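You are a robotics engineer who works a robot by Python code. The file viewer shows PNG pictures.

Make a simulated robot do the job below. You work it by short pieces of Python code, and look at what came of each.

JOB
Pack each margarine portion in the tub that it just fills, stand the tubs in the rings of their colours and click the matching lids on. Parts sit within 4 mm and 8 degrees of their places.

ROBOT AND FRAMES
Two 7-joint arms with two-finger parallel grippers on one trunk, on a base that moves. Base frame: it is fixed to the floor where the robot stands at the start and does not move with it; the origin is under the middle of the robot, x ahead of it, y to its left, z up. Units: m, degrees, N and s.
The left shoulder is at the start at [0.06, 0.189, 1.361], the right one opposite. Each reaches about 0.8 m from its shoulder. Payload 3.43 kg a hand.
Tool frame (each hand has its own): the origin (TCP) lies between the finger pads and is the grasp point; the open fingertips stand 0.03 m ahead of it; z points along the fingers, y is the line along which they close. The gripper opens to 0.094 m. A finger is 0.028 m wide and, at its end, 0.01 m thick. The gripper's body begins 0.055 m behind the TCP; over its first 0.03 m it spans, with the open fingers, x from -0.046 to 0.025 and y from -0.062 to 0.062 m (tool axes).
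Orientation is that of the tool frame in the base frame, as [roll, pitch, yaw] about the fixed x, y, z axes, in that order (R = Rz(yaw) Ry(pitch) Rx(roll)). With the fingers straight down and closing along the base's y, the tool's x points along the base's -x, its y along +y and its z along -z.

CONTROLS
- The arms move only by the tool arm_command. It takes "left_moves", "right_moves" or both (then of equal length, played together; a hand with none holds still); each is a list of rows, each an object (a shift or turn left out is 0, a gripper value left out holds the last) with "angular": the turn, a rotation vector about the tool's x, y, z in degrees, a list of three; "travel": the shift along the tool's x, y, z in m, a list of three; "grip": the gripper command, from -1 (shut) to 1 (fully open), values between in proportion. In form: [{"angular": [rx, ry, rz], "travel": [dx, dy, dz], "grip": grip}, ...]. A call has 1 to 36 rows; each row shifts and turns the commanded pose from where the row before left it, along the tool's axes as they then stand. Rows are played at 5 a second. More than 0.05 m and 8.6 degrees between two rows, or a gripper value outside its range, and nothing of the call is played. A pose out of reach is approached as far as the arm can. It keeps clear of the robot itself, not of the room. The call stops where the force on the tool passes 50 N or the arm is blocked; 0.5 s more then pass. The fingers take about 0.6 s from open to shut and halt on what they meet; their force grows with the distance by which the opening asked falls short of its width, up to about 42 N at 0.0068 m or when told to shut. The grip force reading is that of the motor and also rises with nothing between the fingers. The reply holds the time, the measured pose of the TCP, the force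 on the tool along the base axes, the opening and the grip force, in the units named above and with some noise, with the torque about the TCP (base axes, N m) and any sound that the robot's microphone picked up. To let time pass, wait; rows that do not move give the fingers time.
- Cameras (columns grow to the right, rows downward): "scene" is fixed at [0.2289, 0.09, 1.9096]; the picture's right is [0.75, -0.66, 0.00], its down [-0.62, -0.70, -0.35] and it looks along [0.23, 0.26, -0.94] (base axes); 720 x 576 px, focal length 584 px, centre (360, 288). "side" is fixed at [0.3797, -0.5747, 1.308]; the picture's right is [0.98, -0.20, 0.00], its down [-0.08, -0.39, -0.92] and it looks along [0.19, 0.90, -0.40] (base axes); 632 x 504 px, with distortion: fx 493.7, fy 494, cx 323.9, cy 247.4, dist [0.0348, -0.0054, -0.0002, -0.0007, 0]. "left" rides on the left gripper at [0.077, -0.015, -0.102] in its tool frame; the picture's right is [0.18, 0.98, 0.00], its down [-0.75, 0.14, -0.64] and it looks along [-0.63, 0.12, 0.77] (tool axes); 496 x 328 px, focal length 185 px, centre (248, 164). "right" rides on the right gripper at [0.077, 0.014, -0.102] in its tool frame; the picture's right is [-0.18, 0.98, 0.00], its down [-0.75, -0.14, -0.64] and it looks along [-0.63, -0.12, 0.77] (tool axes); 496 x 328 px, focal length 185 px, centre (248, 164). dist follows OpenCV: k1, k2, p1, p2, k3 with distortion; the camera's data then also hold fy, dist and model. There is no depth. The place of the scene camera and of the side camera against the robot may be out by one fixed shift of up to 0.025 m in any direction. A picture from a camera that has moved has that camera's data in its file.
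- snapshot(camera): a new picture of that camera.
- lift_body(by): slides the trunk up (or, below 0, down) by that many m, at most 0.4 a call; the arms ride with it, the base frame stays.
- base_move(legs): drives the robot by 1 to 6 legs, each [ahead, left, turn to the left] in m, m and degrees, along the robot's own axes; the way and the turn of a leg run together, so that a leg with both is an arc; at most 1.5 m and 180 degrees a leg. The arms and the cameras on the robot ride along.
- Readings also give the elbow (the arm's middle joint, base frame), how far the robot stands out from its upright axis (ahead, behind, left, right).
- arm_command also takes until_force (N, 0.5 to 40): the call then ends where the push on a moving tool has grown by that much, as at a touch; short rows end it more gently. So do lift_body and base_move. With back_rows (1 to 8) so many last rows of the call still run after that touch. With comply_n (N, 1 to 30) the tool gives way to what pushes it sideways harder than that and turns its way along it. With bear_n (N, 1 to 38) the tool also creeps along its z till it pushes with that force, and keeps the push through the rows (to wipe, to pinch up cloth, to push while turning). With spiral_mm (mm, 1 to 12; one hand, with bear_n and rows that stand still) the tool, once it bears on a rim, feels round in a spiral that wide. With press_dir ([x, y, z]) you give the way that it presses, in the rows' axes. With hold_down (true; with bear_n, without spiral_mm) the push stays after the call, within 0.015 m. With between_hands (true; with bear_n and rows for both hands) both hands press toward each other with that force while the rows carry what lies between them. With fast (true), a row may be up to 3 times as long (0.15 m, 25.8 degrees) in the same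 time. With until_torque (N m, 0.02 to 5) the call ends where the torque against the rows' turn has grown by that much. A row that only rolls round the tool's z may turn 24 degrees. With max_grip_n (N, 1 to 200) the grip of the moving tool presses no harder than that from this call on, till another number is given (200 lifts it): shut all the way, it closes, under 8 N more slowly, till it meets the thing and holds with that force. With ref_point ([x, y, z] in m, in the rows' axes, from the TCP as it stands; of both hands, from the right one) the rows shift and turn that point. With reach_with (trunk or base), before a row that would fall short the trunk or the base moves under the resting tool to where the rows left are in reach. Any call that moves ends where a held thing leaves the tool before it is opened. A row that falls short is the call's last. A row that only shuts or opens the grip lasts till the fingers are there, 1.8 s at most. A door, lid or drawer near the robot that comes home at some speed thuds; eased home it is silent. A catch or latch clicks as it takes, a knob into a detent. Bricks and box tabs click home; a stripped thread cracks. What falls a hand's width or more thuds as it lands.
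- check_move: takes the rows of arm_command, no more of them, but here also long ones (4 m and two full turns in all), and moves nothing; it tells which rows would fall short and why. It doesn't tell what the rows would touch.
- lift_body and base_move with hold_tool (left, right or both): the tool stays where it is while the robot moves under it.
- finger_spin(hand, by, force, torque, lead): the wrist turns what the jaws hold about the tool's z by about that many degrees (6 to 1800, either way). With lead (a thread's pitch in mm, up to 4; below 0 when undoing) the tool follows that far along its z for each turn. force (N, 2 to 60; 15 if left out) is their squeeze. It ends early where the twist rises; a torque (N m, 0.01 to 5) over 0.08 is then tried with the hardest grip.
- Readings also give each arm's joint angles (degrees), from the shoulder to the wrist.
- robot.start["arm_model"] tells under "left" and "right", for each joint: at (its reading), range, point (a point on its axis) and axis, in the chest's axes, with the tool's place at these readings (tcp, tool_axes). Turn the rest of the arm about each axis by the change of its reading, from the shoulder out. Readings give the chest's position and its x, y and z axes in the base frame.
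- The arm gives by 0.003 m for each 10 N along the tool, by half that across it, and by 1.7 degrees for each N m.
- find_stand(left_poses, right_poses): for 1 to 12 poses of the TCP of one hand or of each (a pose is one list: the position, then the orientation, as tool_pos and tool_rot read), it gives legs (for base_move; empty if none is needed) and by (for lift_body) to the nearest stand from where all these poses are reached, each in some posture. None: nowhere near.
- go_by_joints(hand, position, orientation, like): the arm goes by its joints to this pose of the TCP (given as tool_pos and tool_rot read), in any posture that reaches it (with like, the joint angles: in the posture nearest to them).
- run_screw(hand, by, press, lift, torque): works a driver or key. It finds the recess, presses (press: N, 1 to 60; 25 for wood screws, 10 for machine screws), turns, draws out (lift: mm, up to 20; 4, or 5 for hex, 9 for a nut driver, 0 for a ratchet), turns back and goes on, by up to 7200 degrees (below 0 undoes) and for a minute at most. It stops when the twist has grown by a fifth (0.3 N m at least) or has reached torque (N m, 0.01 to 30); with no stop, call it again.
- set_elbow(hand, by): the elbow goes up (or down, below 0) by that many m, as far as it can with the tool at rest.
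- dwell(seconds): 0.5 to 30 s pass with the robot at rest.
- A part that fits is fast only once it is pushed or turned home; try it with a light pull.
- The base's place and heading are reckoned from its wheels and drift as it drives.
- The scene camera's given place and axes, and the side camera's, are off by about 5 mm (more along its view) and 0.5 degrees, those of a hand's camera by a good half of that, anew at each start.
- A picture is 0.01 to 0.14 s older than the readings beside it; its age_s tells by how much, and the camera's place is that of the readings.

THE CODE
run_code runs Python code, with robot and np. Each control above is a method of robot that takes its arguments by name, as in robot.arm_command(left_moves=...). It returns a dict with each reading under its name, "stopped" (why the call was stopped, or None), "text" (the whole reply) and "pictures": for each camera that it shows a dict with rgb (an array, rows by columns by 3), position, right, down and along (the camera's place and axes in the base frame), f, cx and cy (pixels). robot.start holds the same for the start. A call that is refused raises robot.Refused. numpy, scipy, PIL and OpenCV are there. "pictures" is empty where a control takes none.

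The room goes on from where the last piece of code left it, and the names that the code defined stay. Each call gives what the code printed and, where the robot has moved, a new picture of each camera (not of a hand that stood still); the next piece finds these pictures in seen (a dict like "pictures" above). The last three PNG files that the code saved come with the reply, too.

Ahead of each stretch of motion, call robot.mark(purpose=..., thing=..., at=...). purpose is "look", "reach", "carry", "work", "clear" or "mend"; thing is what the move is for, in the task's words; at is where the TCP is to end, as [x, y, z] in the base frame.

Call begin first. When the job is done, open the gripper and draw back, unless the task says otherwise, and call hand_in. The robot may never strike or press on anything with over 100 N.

Request:
begin()

```text
The code runs in /workdir/runs/start0.
t: 0.0
left_tool_pos: [0.1738, 0.5291, 1.1828]
left_tool_rot: [-179.9, 0.0, 180.0]
left_ft_force: [-0.4, 0.5, 0.0]
left_wrist_torque: [0.03, -0.02, 0.0]
left_width: 0.094
left_grasp_force: 0.0
left_joint angles: [71.6, 13.4, 34.6, 98.4, 0.0, 33.6, -71.6]
left_elbow: [0.1177, 0.3578, 1.5952]
right_tool_pos: [0.3494, 0.0054, 1.0986]
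right_tool_rot: [-179.9, 0.0, -179.9]
right_ft_force: [0.7, -0.9, -0.8]
right_wrist_torque: [0.0, -0.04, -0.01]
right_width: 0.0942
right_grasp_force: 0.0
right_joint angles: [-33.7, 36.7, 15.7, 112.1, 0.1, 15.4, 33.6]
right_elbow: [0.2591, -0.0538, 1.5569]
trunk travel left (down, up): [-0.933, 0.057]
robot x, y, heading: [0.0017, 0.0014, 0.1]
stands out: [0.403, 0.23, 0.591, 0.278]
chest position: [0.0014, 0.0034, 1.36]
chest axes: [[1.0, 0.0, -0.0008], [0.0, 1.0, -0.0016], [0.0008, 0.0016, 1.0]]
at 0 s; pictures: scene, right, left, side
```

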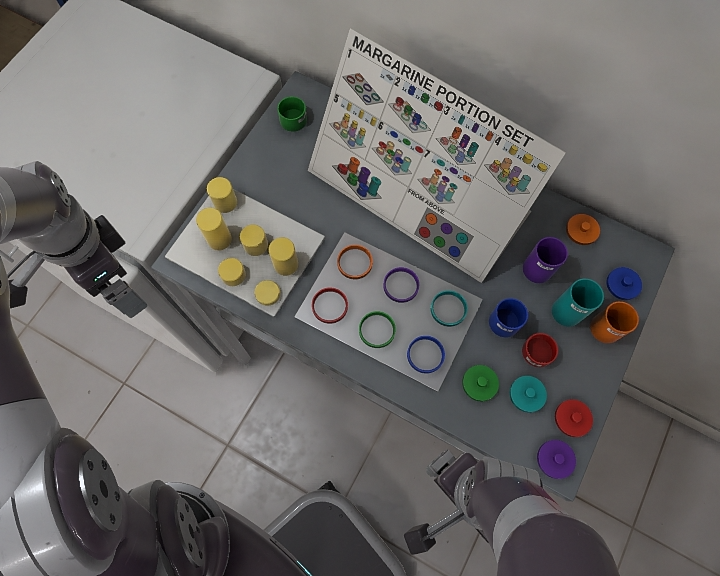

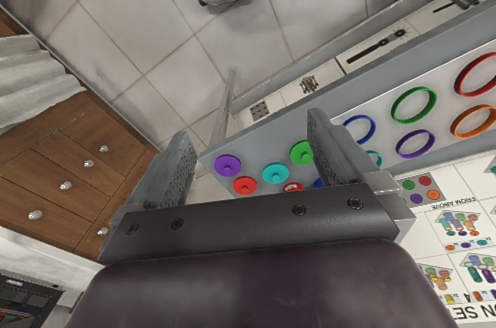

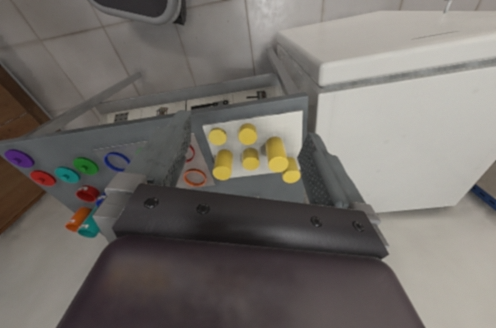

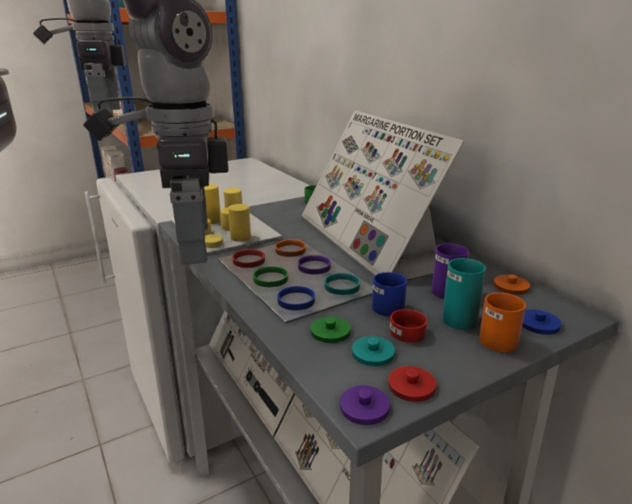

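```python
from PIL import Image
import cv2, os
print(os.getcwd())
S=robot.start
print(S.keys())
P=S['pictures']
for k,v in P.items():
    print(k,{a:(b if a!='rgb' else b.shape) for a,b in v.items()})
    Image.fromarray(v['rgb']).save(f'start_{k}.png')
def crop(img,box,s,name):
    im=Image.fromarray(img).crop(box)
    im=im.resize((im.width*s,im.height*s),Image.LANCZOS); im.save(name)
crop(P['scene']['rgb'],(300,20,580,290),4,'a.png')
crop(P['scene']['rgb'],(440,190,680,500),4,'b.png')
crop(P['scene']['rgb'],(150,80,490,400),3,'c.png')
print(S['arm_model'])
```

```text
/workdir/runs/start0
dict_keys(['stopped', 'text', 't', 'left_tool_pos', 'left_tool_rot', 'left_ft_force', 'left_wrist_torque', 'left_width', 'left_grasp_force', 'left_joint angles', 'left_elbow', 'right_tool_pos', 'right_tool_rot', 'right_ft_force', 'right_wrist_torque', 'right_width', 'right_grasp_force', 'right_joint angles', 'right_elbow', 'trunk travel left (down, up)', 'robot x, y, heading', 'stands out', 'chest position', 'chest axes', 'pictures', 'arm_model'])
scene {'position': array([0.2289, 0.09  , 1.9096]), 'right': array([ 0.7475, -0.6642,  0.    ]), 'down': array([-0.6219, -0.6999, -0.3514]), 'along': array([ 0.2334,  0.2627, -0.9362]), 'f': 583.5, 'cx': 360.0, 'cy': 288.0, 'age_s': 0.05, 'rgb': (576, 720, 3)}
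right {'position': array([0.2721, 0.0206, 1.2024]), 'right': array([1.832e-01, 9.831e-01, 1.000e-04]), 'down': array([ 0.7538, -0.1405,  0.6419]), 'along': array([ 0.631 , -0.1175, -0.7669]), 'f': 184.6, 'cx': 248.0, 'cy': 164.0, 'age_s': 0.043, 'rgb': (328, 496, 3)}
left {'position': array([0.0958, 0.5146, 1.2846]), 'right': array([-0.184 ,  0.9829, -0.001 ]), 'down': array([0.7544, 0.1418, 0.6408]), 'along': array([ 0.6301,  0.1172, -0.7677]), 'f': 184.6, 'cx': 248.0, 'cy': 164.0, 'age_s': 0.021, 'rgb': (328, 496, 3)}
side {'position': array([ 0.3797, -0.5747,  1.308 ]), 'right': array([ 0.9795, -0.2017,  0.    ]), 'down': array([-0.0798, -0.3875, -0.9184]), 'along': array([ 0.1852,  0.8995, -0.3957]), 'f': 493.7, 'cx': 323.9, 'cy': 247.4, 'fy': 494.0, 'dist': array([ 0.0348, -0.0054, -0.0002, -0.0007,  0.    ]), 'model': 'radial', 'age_s': 0.058, 'rgb': (504, 632, 3)}
{'left': {'at': [71.58, 13.4, 34.62, 98.4, -0.02, 33.56, -71.56], 'range': [[-129.0, 129.0], [-18.0, 155.0], [-26.0, 95.0], [2.0, 147.0], [-164.0, 164.0], [-115.0, 55.0], [-172.0, 172.0]], 'point': [[0.059, 0.1868, -0.0992], [0.0589, 0.1866, 0.0008], [0.0704, 0.2213, 0.1553], [0.1149, 0.3551, 0.2359], [0.1393, 0.428, 0.1832], [0.1715, 0.5248, 0.0301], [0.1716, 0.525, -0.0399]], 'axis': [[-0.0008, -0.0016, 1.0], [-0.9487, 0.3161, -0.0003], [-0.9487, 0.3161, -0.0003], [-0.9487, 0.3161, -0.0003], [-0.1755, -0.5262, 0.832], [-0.9486, 0.3164, 0.0], [-0.0008, -0.0022, 1.0]], 'slides': [False, False, False, False, False, False, False], 'tcp': [0.1717, 0.5253, -0.1749], 'tool_axes': [[-1.0, 0.0, -0.0008], [0.0, 1.0, 0.0022], [0.0008, 0.0022, -1.0]]}, 'right': {'at': [-33.72, 36.74, 15.73, 112.06, 0.1, 15.45, 33.62], 'range': [[-129.0, 129.0], [-18.0, 155.0], [-26.0, 95.0], [2.0, 147.0], [-164.0, 164.0], [-115.0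, 55.0], [-172.0, 172.0]], 'point': [[0.059, -0.1909, -0.0999], [0.0589, -0.191, 0.0001], [0.1378, -0.1385, 0.1275], [0.26, -0.057, 0.1969], [0.3071, -0.0255, 0.1229], [0.348, 0.002, -0.0543], [0.3481, 0.0022, -0.1243]], 'axis': [[0.0008, 0.0016, -1.0], [-0.5552, 0.8317, 0.0009], [-0.5552, 0.8317, 0.0009], [-0.5552, 0.8317, 0.0009], [0.2226, 0.1496, -0.9634], [-0.5538, 0.8327, 0.0014], [0.0009, 0.0022, -1.0]], 'slides': [False, False, False, False, False, False, False], 'tcp': [0.3482, 0.0025, -0.2593], 'tool_axes': [[-1.0, -0.0001, -0.0009], [-0.0001, 1.0, 0.0022], [0.0009, 0.0022, -1.0]]}}
at 0 s; pictures: a.png, b.png, c.png
```

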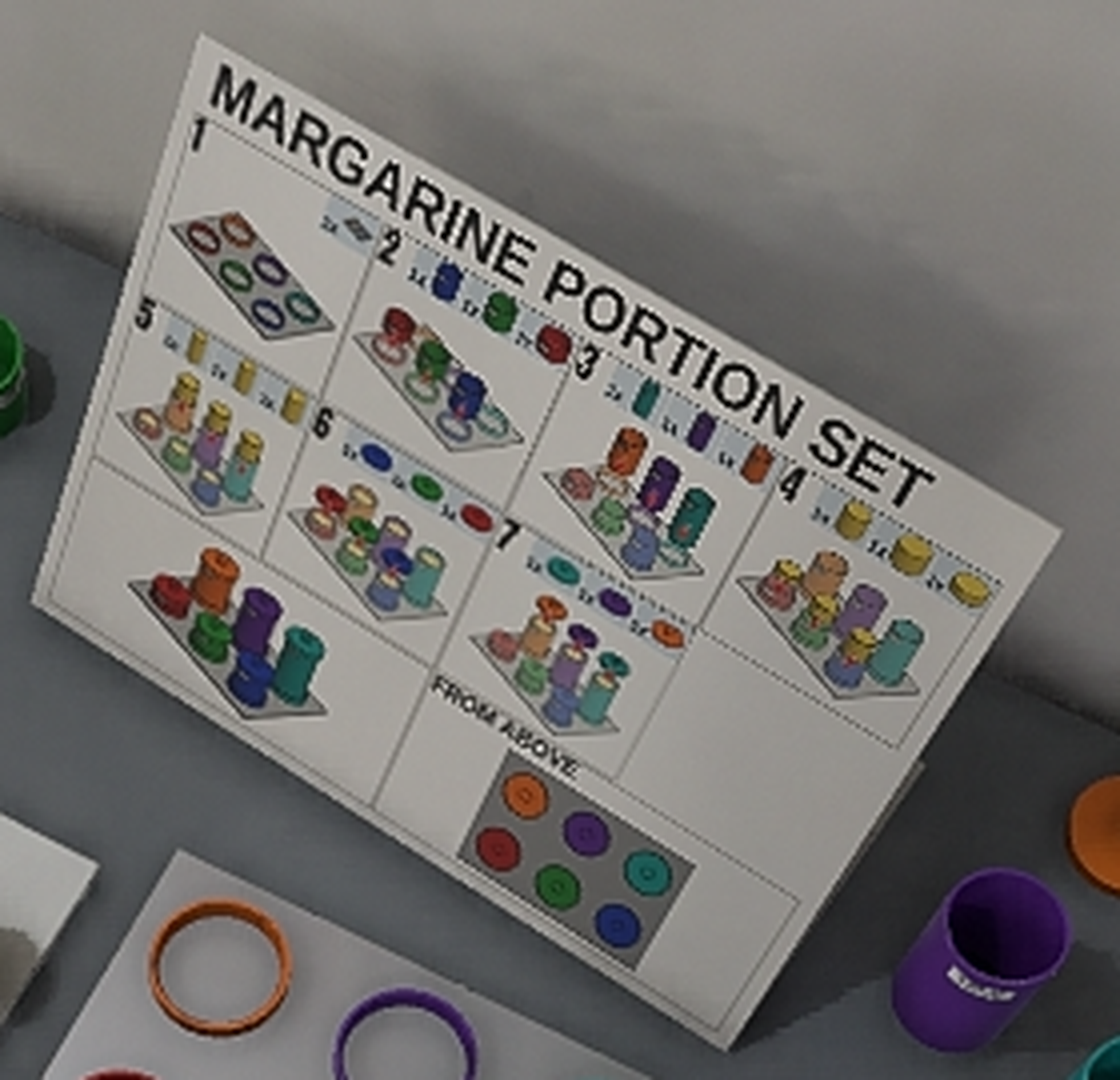

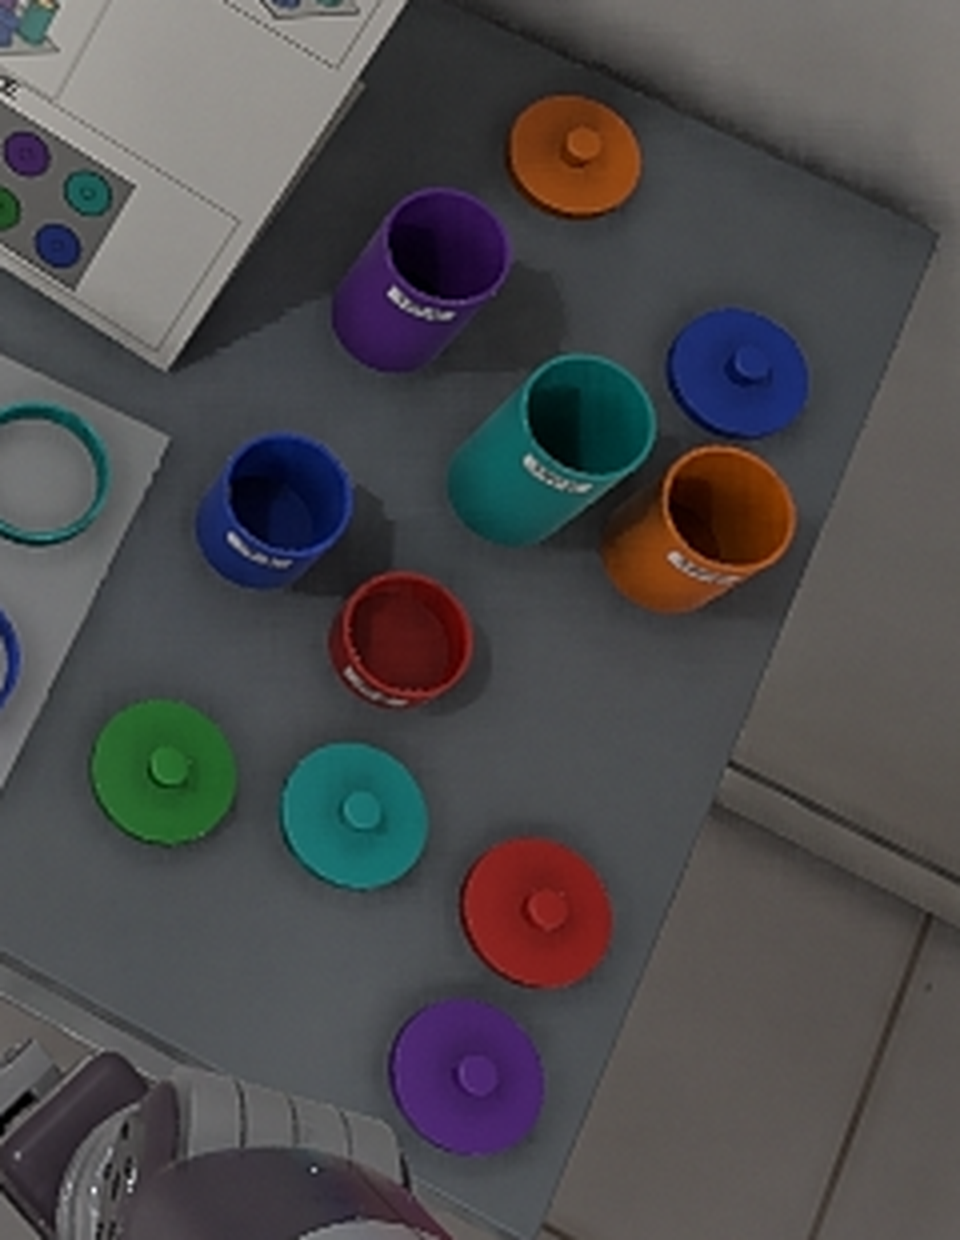

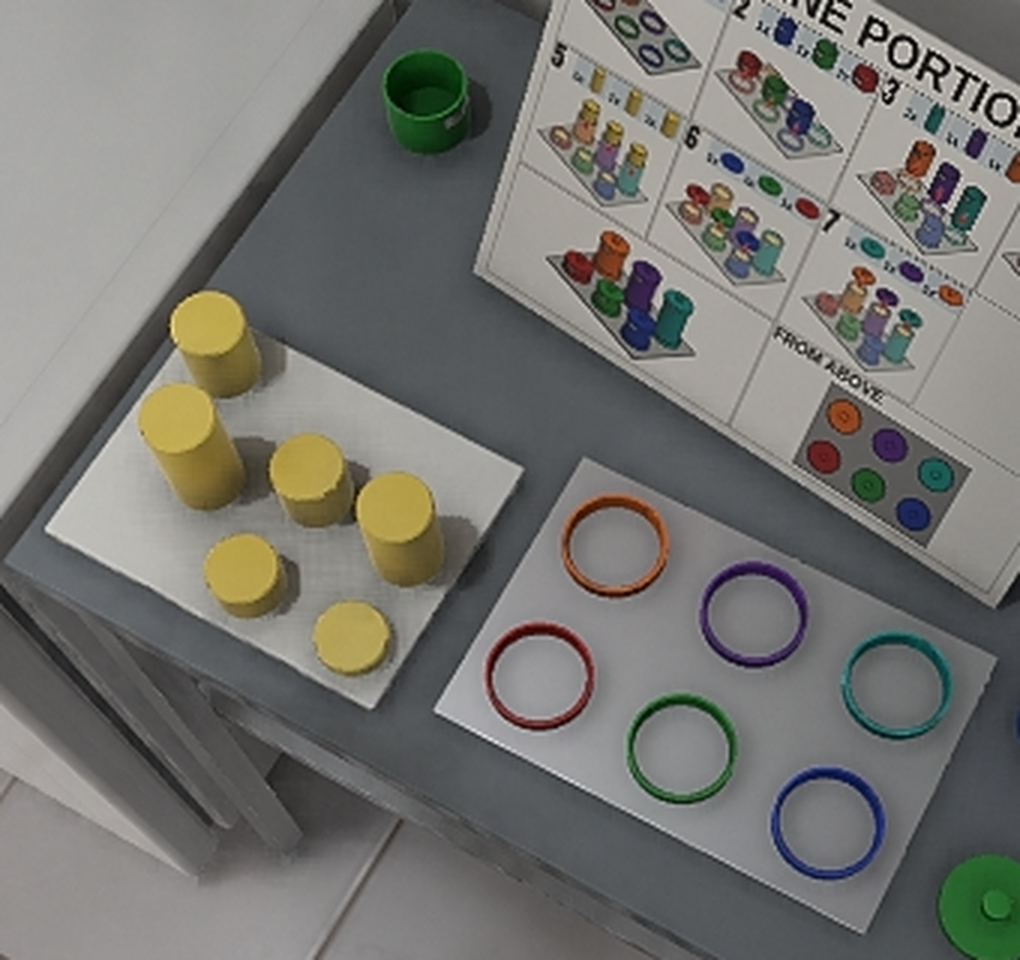

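```python
from scipy.spatial.transform import Rotation as Rot
from scipy.optimize import least_squares
def snap(cam,n=1):
    acc=None
    for i in range(n):
        r=robot.snapshot(camera=cam); p=r['pictures'][cam]
        acc=p['rgb'].astype(np.float32) if acc is None else acc+p['rgb']
    q=dict(p); q['rgb']=np.clip(acc/n+0.5,0,255).astype(np.uint8); q['rd']={k:v for k,v in r.items() if k not in('pictures','text')}
    return q
def proj(c,X):
    X=np.atleast_2d(np.asarray(X,float))-c['position']
    z=X@c['along']; x=X@c['right']/z; y=X@c['down']/z
    if 'dist' in c:
        k1,k2,p1,p2,k3=c['dist']; r2=x*x+y*y; s=1+k1*r2+k2*r2**2+k3*r2**3
        x,y=x*s+2*p1*x*y+p2*(r2+2*x*x), y*s+p1*(r2+2*y*y)+2*p2*x*y
    return np.stack([c['f']*x+c['cx'],c.get('fy',c['f'])*y+c['cy']],-1)
def ray(c,uv):
    u,v=uv
    x=(u-c['cx'])/c['f']; y=(v-c['cy'])/c.get('fy',c['f'])
    if 'dist' in c:
        x,y=cv2.undistortPoints(np.array([[[x,y]]],float),np.eye(3),np.array(c['dist'],float))[0,0]
    d=x*c['right']+y*c['down']+c['along']
    return d/np.linalg.norm(d)
def onz(c,uv,z):
    d=ray(c,uv); return c['position']+d*(z-c['position'][2])/d[2]
def tri(obs):
    A=np.zeros((3,3));b=np.zeros(3)
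    for c,uv in obs:
        d=ray(c,uv);M=np.eye(3)-np.outer(d,d);A+=M;b+=M@c['position']
    X=np.linalg.solve(A,b)
    return X,[np.round(proj(c,X)[0]-uv,1) for c,uv in obs]
V0={k:snap(k,6) for k in ['scene','side','left','right']}
print(V0['left']['rd'])
for k in V0: print(k,V0[k]['position'],V0[k]['along'])
crop(V0['side']['rgb'],(300,220,632,450),4,'a.png')
crop(V0['side']['rgb'],(170,160,400,340),5,'b.png')
crop(V0['left']['rgb'],(0,80,330,250),4,'c.png')
```

```text
{'stopped': None, 'taken': ''}
scene [0.2289 0.09   1.9096] [ 0.2334  0.2627 -0.9362]
side [ 0.3797 -0.5747  1.308 ] [ 0.1852  0.8995 -0.3957]
left [0.0958 0.5146 1.2846] [ 0.6301  0.1172 -0.7677]
right [0.2721 0.0206 1.2024] [ 0.631  -0.1175 -0.7669]
at 0 s; pictures: a.png, b.png, c.png
```

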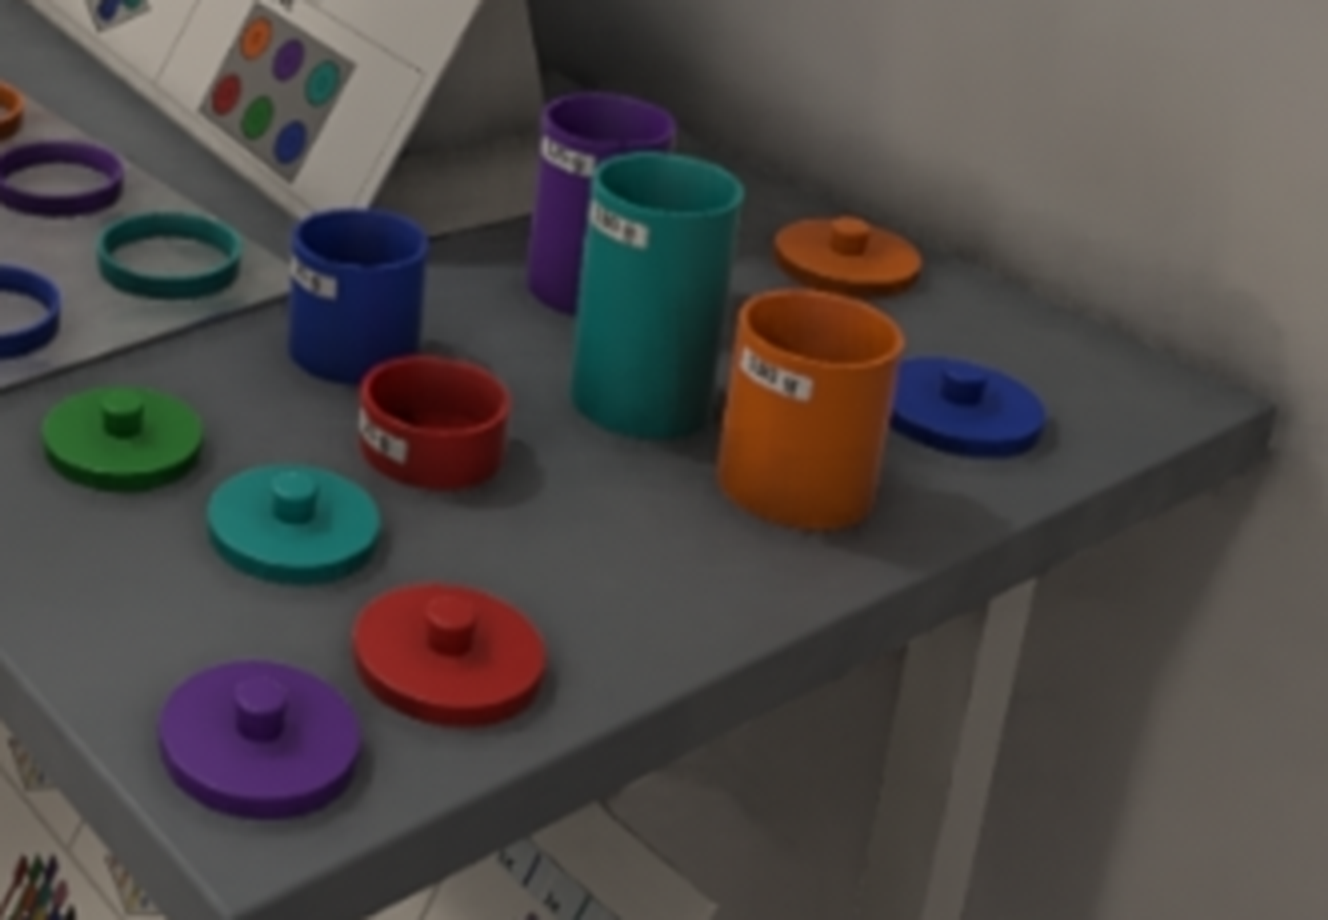

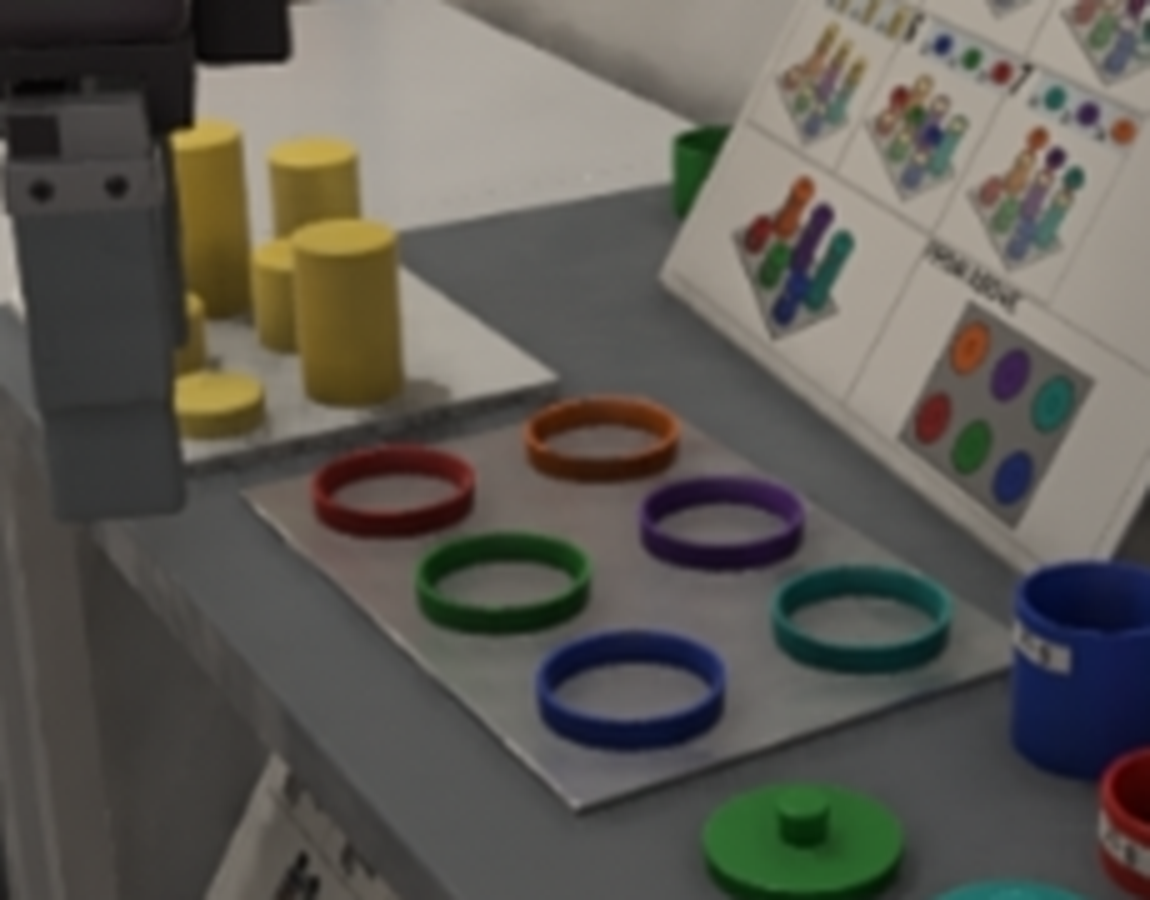

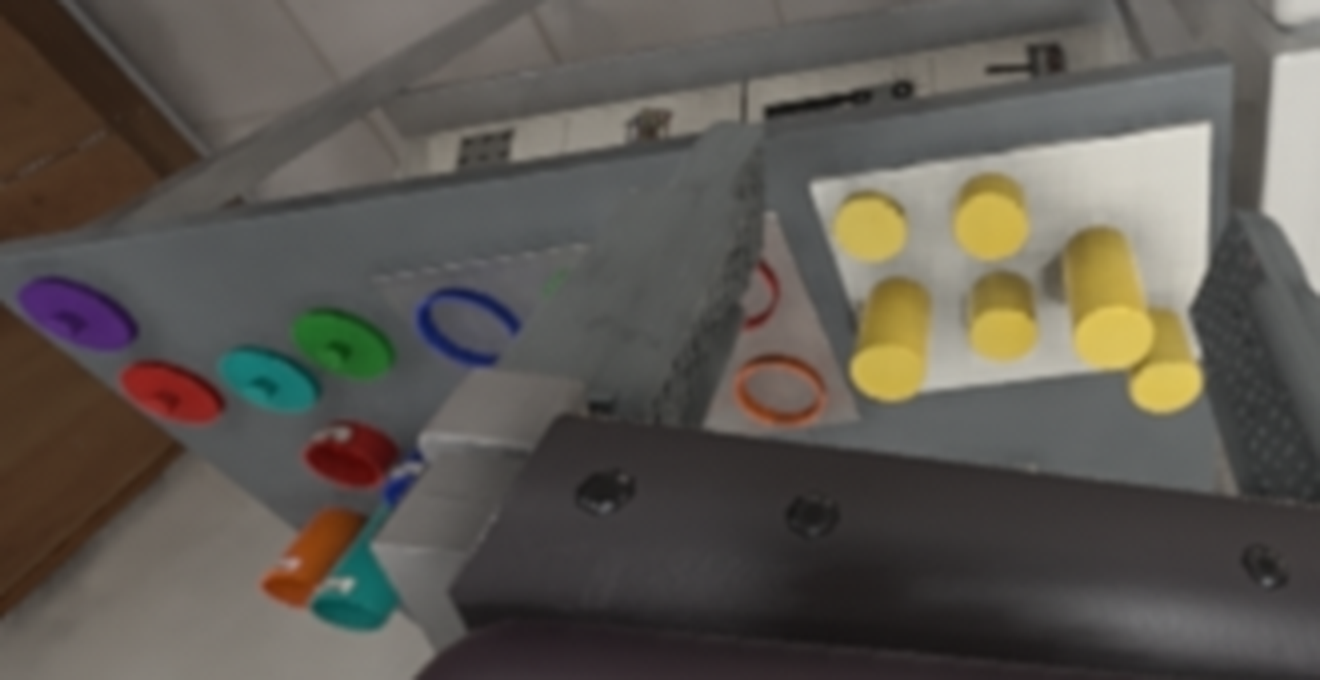

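```python
np.set_printoptions(precision=4,suppress=True,linewidth=160)
sb=lambda x,y:(x/4+440,y/4+190); sc=lambda x,y:(x/3+150,y/3+80)
da=lambda x,y:(x/4+300,y/4+220); db=lambda x,y:(x/5+170,y/5+160); lc=lambda x,y:(x/4,y/4+80)
pts={
'gk':dict(scene=sb(168,765),side=da(122,402),left=lc(337,357)),
'tk':dict(scene=sb(361,809),side=da(294,484),left=lc(261,393)),
'rk':dict(scene=sb(547,909),side=da(451,610),left=lc(163,407)),
'pk':dict(scene=sb(477,1075),side=da(260,693),left=lc(66,326)),
'ok':dict(scene=sb(582,144),side=da(850,226)),
'bk':dict(scene=sb(750,363),side=da(964,372)),
'b1':dict(scene=sc(864,933),side=db(578,808),left=lc(372,280)),
'b2':dict(scene=sc(435,711),side=db(243,494),left=lc(772,213)),
'p1':dict(scene=sc(523,468),side=db(560,376)),
'p2':dict(scene=sc(373,708),left=lc(811,184)),
'p3':dict(scene=sc(46,528),left=lc(1211,122)),
'ro':dict(scene=sc(615,545),side=db(602,437),left=lc(780,390)),
'rb':dict(scene=sc(828,822),side=db(632,688),left=lc(470,326)),
'm4':dict(scene=sc(395,508),side=db(345,237),left=lc(887,372)),
'm6':dict(scene=sc(177,419),side=db(196,135),left=lc(1113,336)),
'm5':dict(scene=sc(208,323),side=db(313,152),left=lc(1166,387)),
'tFR':dict(scene=(573,500),side=da(232,915)),
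'tBR':dict(scene=sb(937,235),side=da(1275,402)),
'tFL':dict(scene=sc(5,562),left=lc(1230,62)),
'cL':dict(scene=sc(474,270),side=db(660,280)),
'cTL':dict(scene=(350,28.5),side=(355,110)),
'cTR':dict(scene=(565,152.5),side=(463,140)),
}
for k,o in pts.items():
    X,r=tri([(V0[c],np.array(uv)) for c,uv in o.items()])
    s=''
    if 'side' in o:
        X2,r2=tri([(V0[c],np.array(o[c])) for c in ['scene','side']]); s=f'{X2} {r2}'
    print(k,X,r,'|',s)
crop(V0['right']['rgb'],(180,20,496,230),4,'a.png')
crop(V0['scene']['rgb'],(0,140,200,340),5,'b.png')
crop(V0['side']['rgb'],(20,0,260,280),4,'c.png')
```

```text
gk [0.5328 0.1054 0.8781] [array([-0.4, -2. ]), array([ 1.2, -0.5]), array([-1.3, -1.4])] | [0.5302 0.1024 0.8793] [array([-0.1,  0. ]), array([0., 0.])]
tk [0.5836 0.0347 0.8781] [array([ 0.1, -2.3]), array([ 0.6, -0.4]), array([-1.2, -1.3])] | [0.5809 0.032  0.8791] [array([ 0.4, -0.3]), array([-0.5,  0.2])]
rk [ 0.6141 -0.0486  0.8772] [array([ 0.6, -3.3]), array([ 0.1, -0.3]), array([-1.5, -1.6])] | [ 0.6106 -0.0517  0.8787] [array([ 1. , -0.7]), array([-1.4,  0.5])]
pk [ 0.5382 -0.0755  0.876 ] [array([ 0.5, -2.9]), array([ 0.5, -0.4]), array([-1.7, -1.6])] | [ 0.5352 -0.078   0.8772] [array([ 0.7, -0.6]), array([-1.1,  0.4])]
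ok [0.9019 0.1817 0.8827] [array([ 0.3, -0.2]), array([-0.4,  0.2])] | [0.9019 0.1817 0.8827] [array([ 0.3, -0.2]), array([-0.4,  0.2])]
bk [0.8755 0.0529 0.8807] [array([ 0.9, -0.5]), array([-1. ,  0.4])] | [0.8755 0.0529 0.8807] [array([ 0.9, -0.5]), array([-1. ,  0.4])]
b1 [0.4645 0.1437 0.8635] [array([ 0.2, -0.9]), array([ 1.8, -1.6]), array([-0.7, -1.9])] | [0.4624 0.1428 0.8616] [array([-0.5,  0.5]), array([ 0.7, -0.2])]
b2 [0.3579 0.4193 0.8672] [array([-0.3,  0.7]), array([ 2.2, -1.5]), array([-0.1, -1.7])] | [0.3562 0.4204 0.8643] [array([-1.2,  1.3]), array([ 1.5, -0.4])]
p1 [0.5044 0.5089 0.8724] [array([-1.1,  1. ]), array([ 1.2, -0.4])] | [0.5044 0.5089 0.8724] [array([-1.1,  1. ]), array([ 1.2, -0.4])]
p2 [0.3312 0.4447 0.8763] [array([ 0. , -0.4]), array([-0.2, -0.3])] | 
p3 [0.248  0.6724 0.8825] [array([0.4, 1.5]), array([0.9, 0.9])] | 
ro [0.513  0.4268 0.8756] [array([-0.9,  0.8]), array([ 1.3, -0.7]), array([ 0. , -0.4])] | [0.5128 0.4271 0.8746] [array([-1.1,  1. ]), array([ 1.2, -0.4])]
rb [0.4919 0.2059 0.8715] [array([-0.4, -0.1]), array([ 1.3, -0.8]), array([-0.3, -0.9])] | [0.4909 0.2054 0.8706] [array([-0.6,  0.6]), array([ 0.8, -0.2])]
m4 [0.4095 0.5078 0.9494] [array([-0.8,  1.3]), array([ 1.5, -0.8]), array([ 0.2, -0.5])] | [0.4092 0.5091 0.9478] [array([-1.3,  1.2]), array([ 1.4, -0.3])]
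m6 [0.3447 0.6319 0.9652] [array([-0.4,  2.2]), array([ 1.5, -0.8]), array([ 0.8, -0.1])] | [0.3444 0.6356 0.9631] [array([-1.5,  1.4]), array([ 1.5, -0.3])]
m5 [0.4022 0.6892 0.9368] [array([-0.6,  2.8]), array([ 1.8, -0.9]), array([ 0.9, -0. ])] | [0.4022 0.694  0.9342] [array([-1.9,  1.8]), array([ 1.8, -0.5])]
tFR [ 0.5089 -0.1427  0.8523] [array([ 0.6, -0.5]), array([-1.1,  0.4])] | [ 0.5089 -0.1427  0.8523] [array([ 0.6, -0.5]), array([-1.1,  0.4])]
tBR [1.0101 0.0341 0.8613] [array([ 1.1, -0.5]), array([-1.4,  0.5])] | [1.0101 0.0341 0.8613] [array([ 1.1, -0.5]), array([-1.4,  0.5])]
tFL [0.2145 0.6708 0.881 ] [array([0.3, 1.7]), array([1. , 1.2])] | 
cL [0.5765 0.6478 0.8673] [array([-1.6,  1.5]), array([ 1.6, -0.5])] | [0.5765 0.6478 0.8673] [array([-1.6,  1.5]), array([ 1.6, -0.5])]
cTL [0.7203 0.6727 1.1325] [array([-1.6,  1.3]), array([ 1.2, -0.6])] | [0.7203 0.6727 1.1325] [array([-1.6,  1.3]), array([ 1.2, -0.6])]
cTR [0.8128 0.2652 1.1298] [array([-0.3,  0.1]), array([ 0.2, -0.1])] | [0.8128 0.2652 1.1298] [array([-0.3,  0.1]), array([ 0.2, -0.1])]
at 0 s; pictures: a.png, b.png, c.png
```

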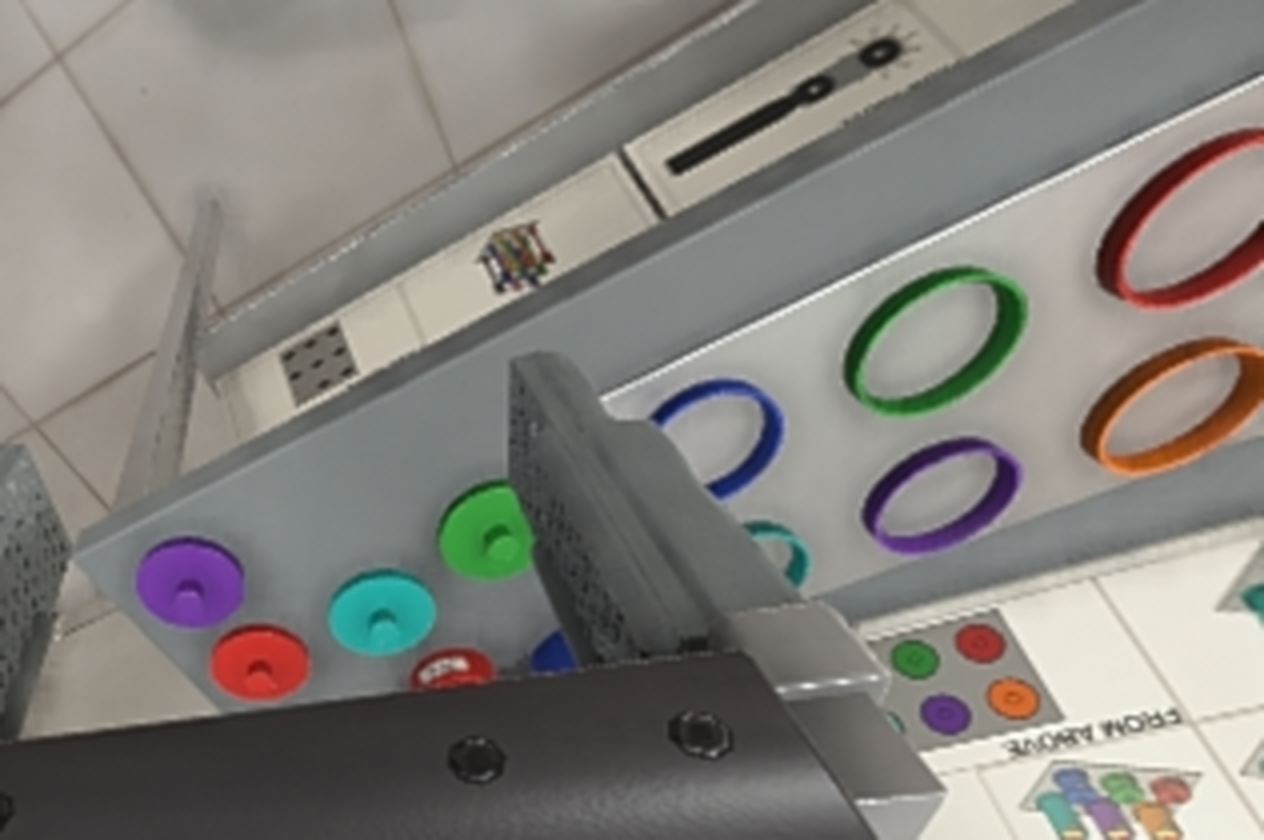

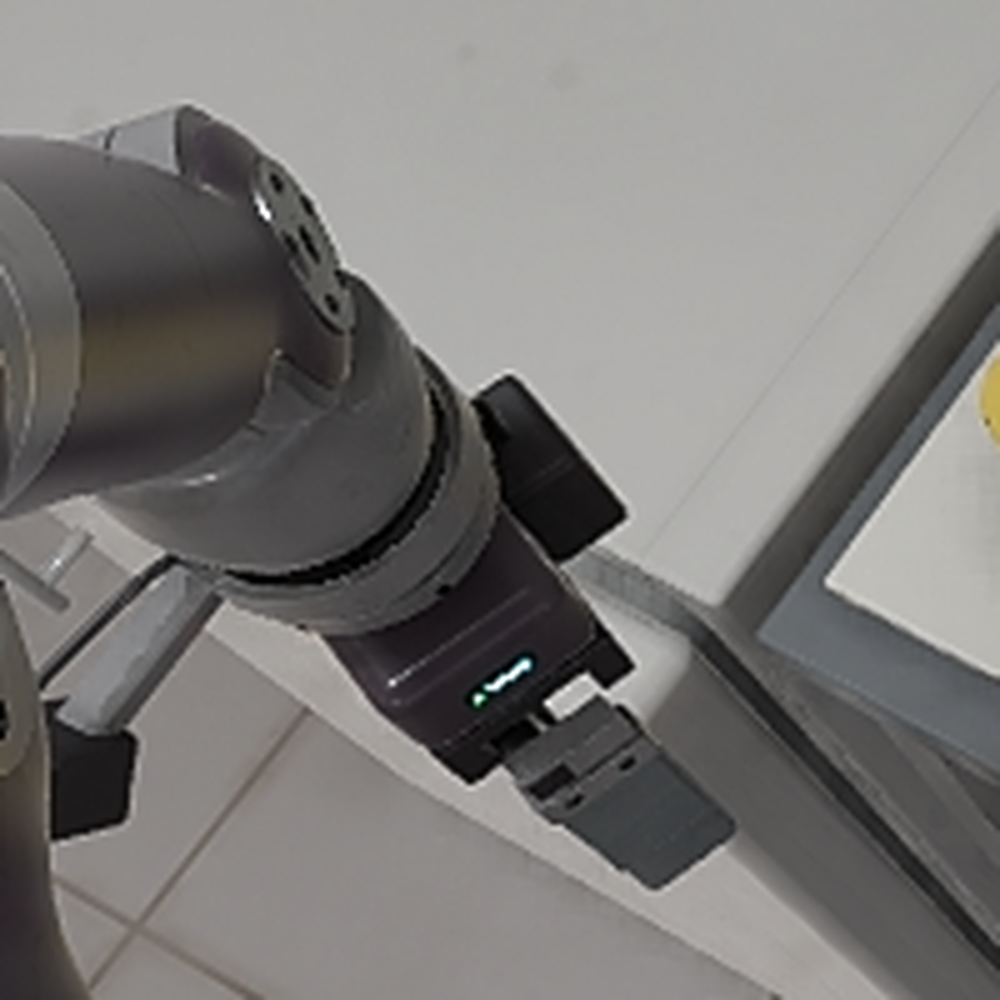

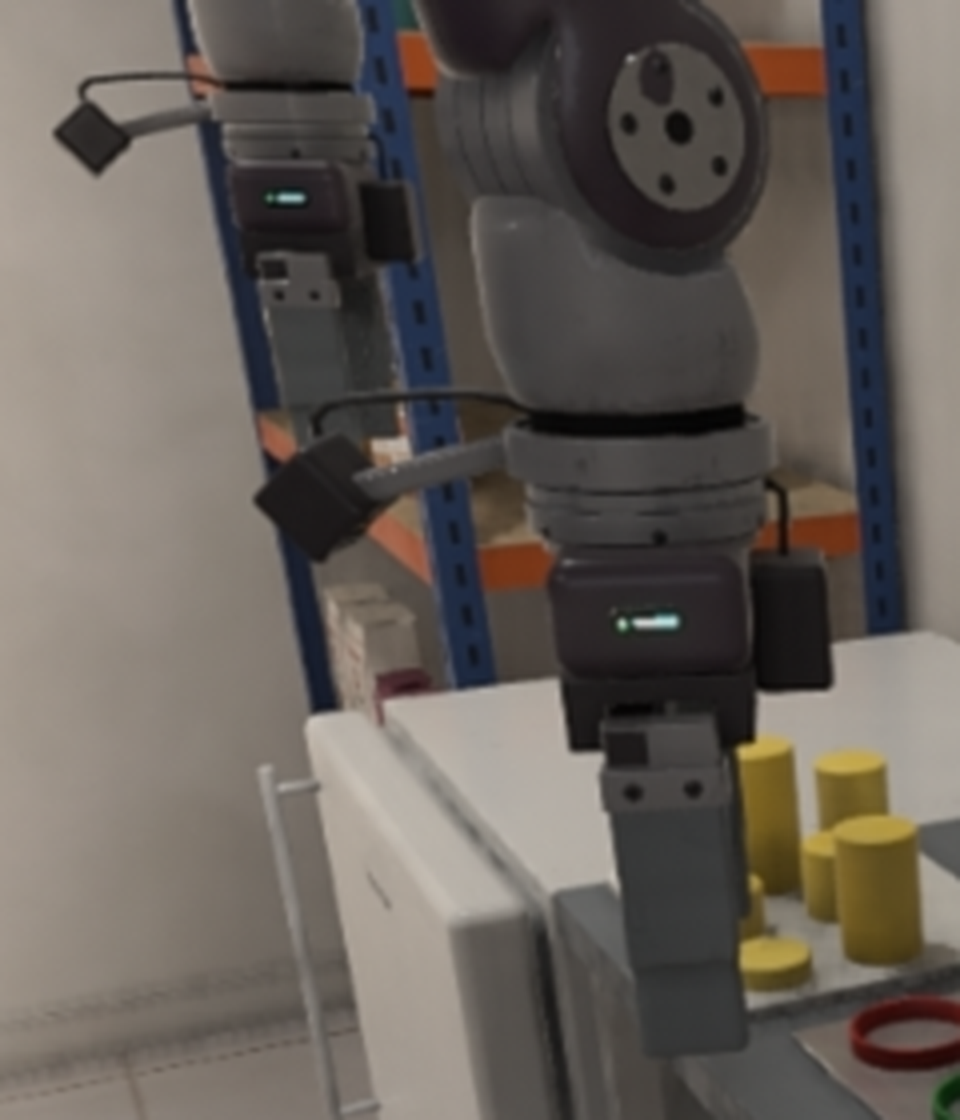

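```python
from scipy.ndimage import map_coordinates
rc=lambda x,y:(x/4+180,y/4+20)
pts['gk']['right']=rc(503,548);pts['tk']['right']=rc(384,633);pts['rk']['right']=rc(261,683);pts['pk']['right']=rc(188,603)
pts['tFR']['right']=rc(74,555);pts['ro']['right']=rc(1181,410)
pts['rg']=dict(scene=sc(682,747),side=db(504,576),right=rc(940,344))
pts['rp']=dict(scene=sc(755,611),side=db(722,516),right=rc(945,498))
pts['ro']['side']=db(602,432);pts['rb']['side']=db(632,680);pts['ro']['scene']=sc(615,543);pts['rb']['scene']=sc(829,821)
def adj(c,p):
    q=dict(c);B=np.stack([c['right'],c['down'],c['along']],1)
    U,_,Vt=np.linalg.svd(B);B=U@Vt
    q['position']=c['position']+B@p[:3]
    B=B@Rot.from_rotvec(p[3:6]).as_matrix()
    q['right'],q['down'],q['along']=B.T
    return q
names=list(pts);cams=['scene','side','left','right']
X0=np.array([tri([(V0[c],np.array(uv)) for c,uv in pts[k].items()])[0] for k in names])
def res(x):
    cp=x[:24].reshape(4,6);X=dict(zip(names,x[24:].reshape(-1,3)))
    C={c:adj(V0[c],cp[i]) for i,c in enumerate(cams)}
    r=[]
    for k in names:
        for c,uv in pts[k].items(): r+=list((proj(C[c],X[k])[0]-uv)/0.4)
    for i in range(4):
        r+=list(cp[i,:3]/(0.015 if i<2 else 0.002))+list(cp[i,3:]/np.radians(0.4 if i<2 else 0.25))
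    for g in [['gk','tk','rk','pk','ok','bk'],['b1','b2'],['p1','p2','p3'],['tFR','tBR','tFL'],['ro','rb','rg','rp']]:
        z=np.array([X[k][2] for k in g]); r+=list((z-z.mean())/0.0003)
    return np.array(r)
s=least_squares(res,np.r_[np.zeros(24),X0.ravel()],loss='soft_l1',x_scale=0.001)
cp0=s.x[:24].reshape(4,6);XP=dict(zip(names,s.x[24:].reshape(-1,3)))
print(cp0[:,:3],np.degrees(cp0[:,3:]),np.std(s.fun))
for k in names: print(k,XP[k])
C0={c:adj(V0[c],cp0[i]) for i,c in enumerate(cams)}
for c in cams: print(c,C0[c]['position']-V0[c]['position'])
for z in [0.2,0.3,0.4]:
    print(z,[onz(C0['scene'],uv,z) for uv in [(266,530),(300,497),(330,490),(370,520),(405,570)]])
    print([onz(C0['left'],uv,z) for uv in [(100,12),(165,25),(183,10)]])
```

```text
[[ 0.0023 -0.0102  0.0049]
 [ 0.0084 -0.001   0.0123]
 [-0.0002  0.0003 -0.0032]
 [ 0.0002 -0.0006  0.0019]] [[-0.5373  0.1999 -0.7772]
 [-0.1066  0.0233  0.0245]
 [-0.0443 -0.2702 -0.0554]
 [ 0.1224 -0.0353  0.2814]] 0.6315910560183734
gk [0.5384 0.1    0.8814]
tk [0.589  0.0303 0.8816]
rk [ 0.6191 -0.052   0.8816]
pk [ 0.544  -0.0795  0.8815]
ok [0.9084 0.1835 0.8815]
bk [0.8822 0.0547 0.8814]
b1 [0.4707 0.1387 0.8648]
b2 [0.3644 0.4148 0.8648]
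p1 [0.5109 0.5049 0.8703]
p2 [0.3358 0.44   0.8702]
p3 [0.2513 0.6723 0.8702]
ro [0.5199 0.4234 0.875 ]
rb [0.4987 0.2016 0.875 ]
m4 [0.4163 0.5048 0.9458]
m6 [0.3509 0.6305 0.9599]
m5 [0.4083 0.688  0.9317]
tFR [ 0.5176 -0.1444  0.8592]
tBR [1.0184 0.038  0.8594]
tFL [0.2185 0.675  0.8593]
cL [0.5817 0.6434 0.8649]
cTL [0.7259 0.675  1.1257]
cTR [0.821  0.2693 1.1252]
rg [0.4625 0.2952 0.8749]
rp [0.5558 0.3311 0.8749]
scene [ 0.0092  0.0069 -0.001 ]
side [ 0.0106  0.0098 -0.0039]
left [-0.0017 -0.0006  0.0027]
right [ 0.0008  0.0001 -0.0019]
0.2 [array([0.0078, 0.1985, 0.2   ]), array([0.13  , 0.2037, 0.2   ]), array([0.2041, 0.1635, 0.2   ]), array([0.2367, 0.0329, 0.2   ]), array([ 0.2254, -0.1205,  0.2   ])]
[array([ 0.2259, -0.154 ,  0.2   ]), array([0.221 , 0.1333, 0.2   ]), array([0.1498, 0.2192, 0.2   ])]
0.3 [array([0.0212, 0.1926, 0.3   ]), array([0.1363, 0.1974, 0.3   ]), array([0.2061, 0.1596, 0.3   ]), array([0.2368, 0.0367, 0.3   ]), array([ 0.2262, -0.1078,  0.3   ])]
[array([ 0.2138, -0.0925,  0.3   ]), array([0.2093, 0.1683, 0.3   ]), array([0.1447, 0.2463, 0.3   ])]
0.4 [array([0.0347, 0.1866, 0.4   ]), array([0.1426, 0.1912, 0.4   ]), array([0.2081, 0.1557, 0.4   ]), array([0.2369, 0.0404, 0.4   ]), array([ 0.2269, -0.0951,  0.4   ])]
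[array([ 0.2017, -0.0311,  0.4   ]), array([0.1976, 0.2033, 0.4   ]), array([0.1396, 0.2734, 0.4   ])]
at 0 s; pictures: none, as the robot has not moved
```

```python
TH=np.radians(20.0);U=np.array([np.cos(TH),np.sin(TH),0]);Vv=np.array([-np.sin(TH),np.cos(TH),0])
def uv_(X): X=np.asarray(X); return np.array([X[:2]@U[:2],X[:2]@Vv[:2]])
COL=['red','green','blue','orange','purple','teal']
G=dict(zt=0.8595,tb=0.005,tp=0.010,Rt=0.027,Rp=0.022,Rl=0.031,hl=0.009,Rk=0.008,hk=0.022,Ro=0.0325,Ri=0.029,hr=0.010)
cs=C0['scene']
tubtop=dict(red=sb(408,635),green=sc(425,87),blue=sb(289,495),orange=sb(728,508),purple=sb(447,246),teal=sb(590,416))
portop=dict(red=sc(351,634),green=sc(243,569),blue=sc(307,467),orange=sc(208,323),purple=sc(395,508),teal=sc(177,419))
ringc=dict(red=sc(540,674),green=sc(682,747),blue=sc(829,821),orange=sc(615,543),purple=sc(755,611),teal=sc(897,683))
for i,k in enumerate(COL):
    G['ht_'+k]=0.028+0.015*i;G['hp_'+k]=0.015*(i+1)
    G[f'tub_{k}_x'],G[f'tub_{k}_y'],_=onz(cs,tubtop[k],G['zt']+G['ht_'+k])
    G[f'por_{k}_x'],G[f'por_{k}_y'],_=onz(cs,portop[k],G['zt']+G['tp']+G['hp_'+k])
    G[f'ring_{k}_x'],G[f'ring_{k}_y'],_=onz(cs,ringc[k],0.875)
    G[f'lid_{k}_x'],G[f'lid_{k}_y'],_=XP[k[0]+'k']
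def geom(G,n):
    t,k=n.split('_')[:2];x,y=G[n+'_x'],G[n+'_y'];z=G['zt']
    if t=='tub': return x,y,G['Rt'],z,z+G['ht_'+k]
    if t=='tubr': return x,y,G['Rt'],z+G['tb'],z+G['tb']+G['ht_'+k]
    if t=='por': return x,y,G['Rp'],z+G['tp'],z+G['tp']+G['hp_'+k]
    if t=='lid': return x,y,G['Rl'],z,z+G['hl']
    if t=='ring': return x,y,G['Ro'],z+G['tb'],z+G['tb']+G['hr']
def silspec(G,n,c,step=2.0):
    # rows: angle, height fraction, inner flag, kind(0 arc,+-1 side line)
    x,y,R,z0,z1=geom(G,n);d=c['position'][:2]-[x,y];D=np.linalg.norm(d);a0=np.arctan2(d[1],d[0])
    dist=np.linalg.norm(c['position']-[x,y,z1]);N=int(np.clip(2*np.pi*R*c['f']/dist/step,16,72))
    al=np.arccos(R/D) if D>R else 0;rows=[]
    for a in np.arange(N)*2*np.pi/N-np.pi:
        rows.append((a0+a,0 if abs(a)<al else 1,0,0))
    if D>R*1.2 and z1-z0>0.02:
        M=int(np.clip((z1-z0)*c['f']/dist*D/dist/step,2,14))
        for s in(1,-1):
            for h in (np.arange(M)+.5)/M: rows.append((a0+s*al,h,0,s))
    if n.startswith('ring'):
        al=np.arccos(G['Ri']/D) if D>G['Ri'] else 0
        for a in np.arange(N)*2*np.pi/N-np.pi:
            if al>0 and abs(abs(a)-al)<0.35: continue
            rows.append((a0+a,1 if abs(a)<al else 0,1,0))
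    return np.array(rows,float)
def silpts(G,n,sp,dr=0):
    x,y,R,z0,z1=geom(G,n);r=np.where(sp[:,2]>0,G['Ri']-dr,R+dr)
    return np.stack([x+r*np.cos(sp[:,0]),y+r*np.sin(sp[:,0]),z0+(z1-z0)*sp[:,1]],1)
def hull(G,n,c):
    x,y,R,z0,z1=geom(G,n);a=np.linspace(0,2*np.pi,48)
    X=np.vstack([np.stack([x+R*np.cos(a),y+R*np.sin(a),0*a+z],1) for z in(z0,z1)])
    if ((X-c['position'])@c['along']).min()<0.02: return None
    return cv2.convexHull(proj(c,X).astype(np.float32))
def overlay(c,G,objs,box,s,name,E=None):
    im=np.array(Image.fromarray(c['rgb']).crop(box).resize(((box[2]-box[0])*s,(box[3]-box[1])*s),Image.BICUBIC))
    for n in objs:
        if hull(G,n,c) is None: continue
        for p in proj(c,silpts(G,n,silspec(G,n,c))):
            cv2.circle(im,(int((p[0]-box[0])*s),int((p[1]-box[1])*s)),1,(255,255,255),-1)
    for e in E or []:
        for p in e['uv']: cv2.circle(im,(int((p[0]-box[0])*s),int((p[1]-box[1])*s)),1,(255,0,255),-1)
    Image.fromarray(im).save(name)
OB0=[f'{t}_{k}' for t in['tub','por','lid','ring'] for k in COL]
overlay(C0['scene'],G,OB0,(180,80,660,490),3,'a.png')
overlay(C0['side'],G,OB0,(190,170,580,440),4,'b.png')
overlay(C0['left'],G,OB0,(0,100,330,250),4,'c.png')
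```

```text
at 0 s; pictures: a.png, b.png, c.png
```

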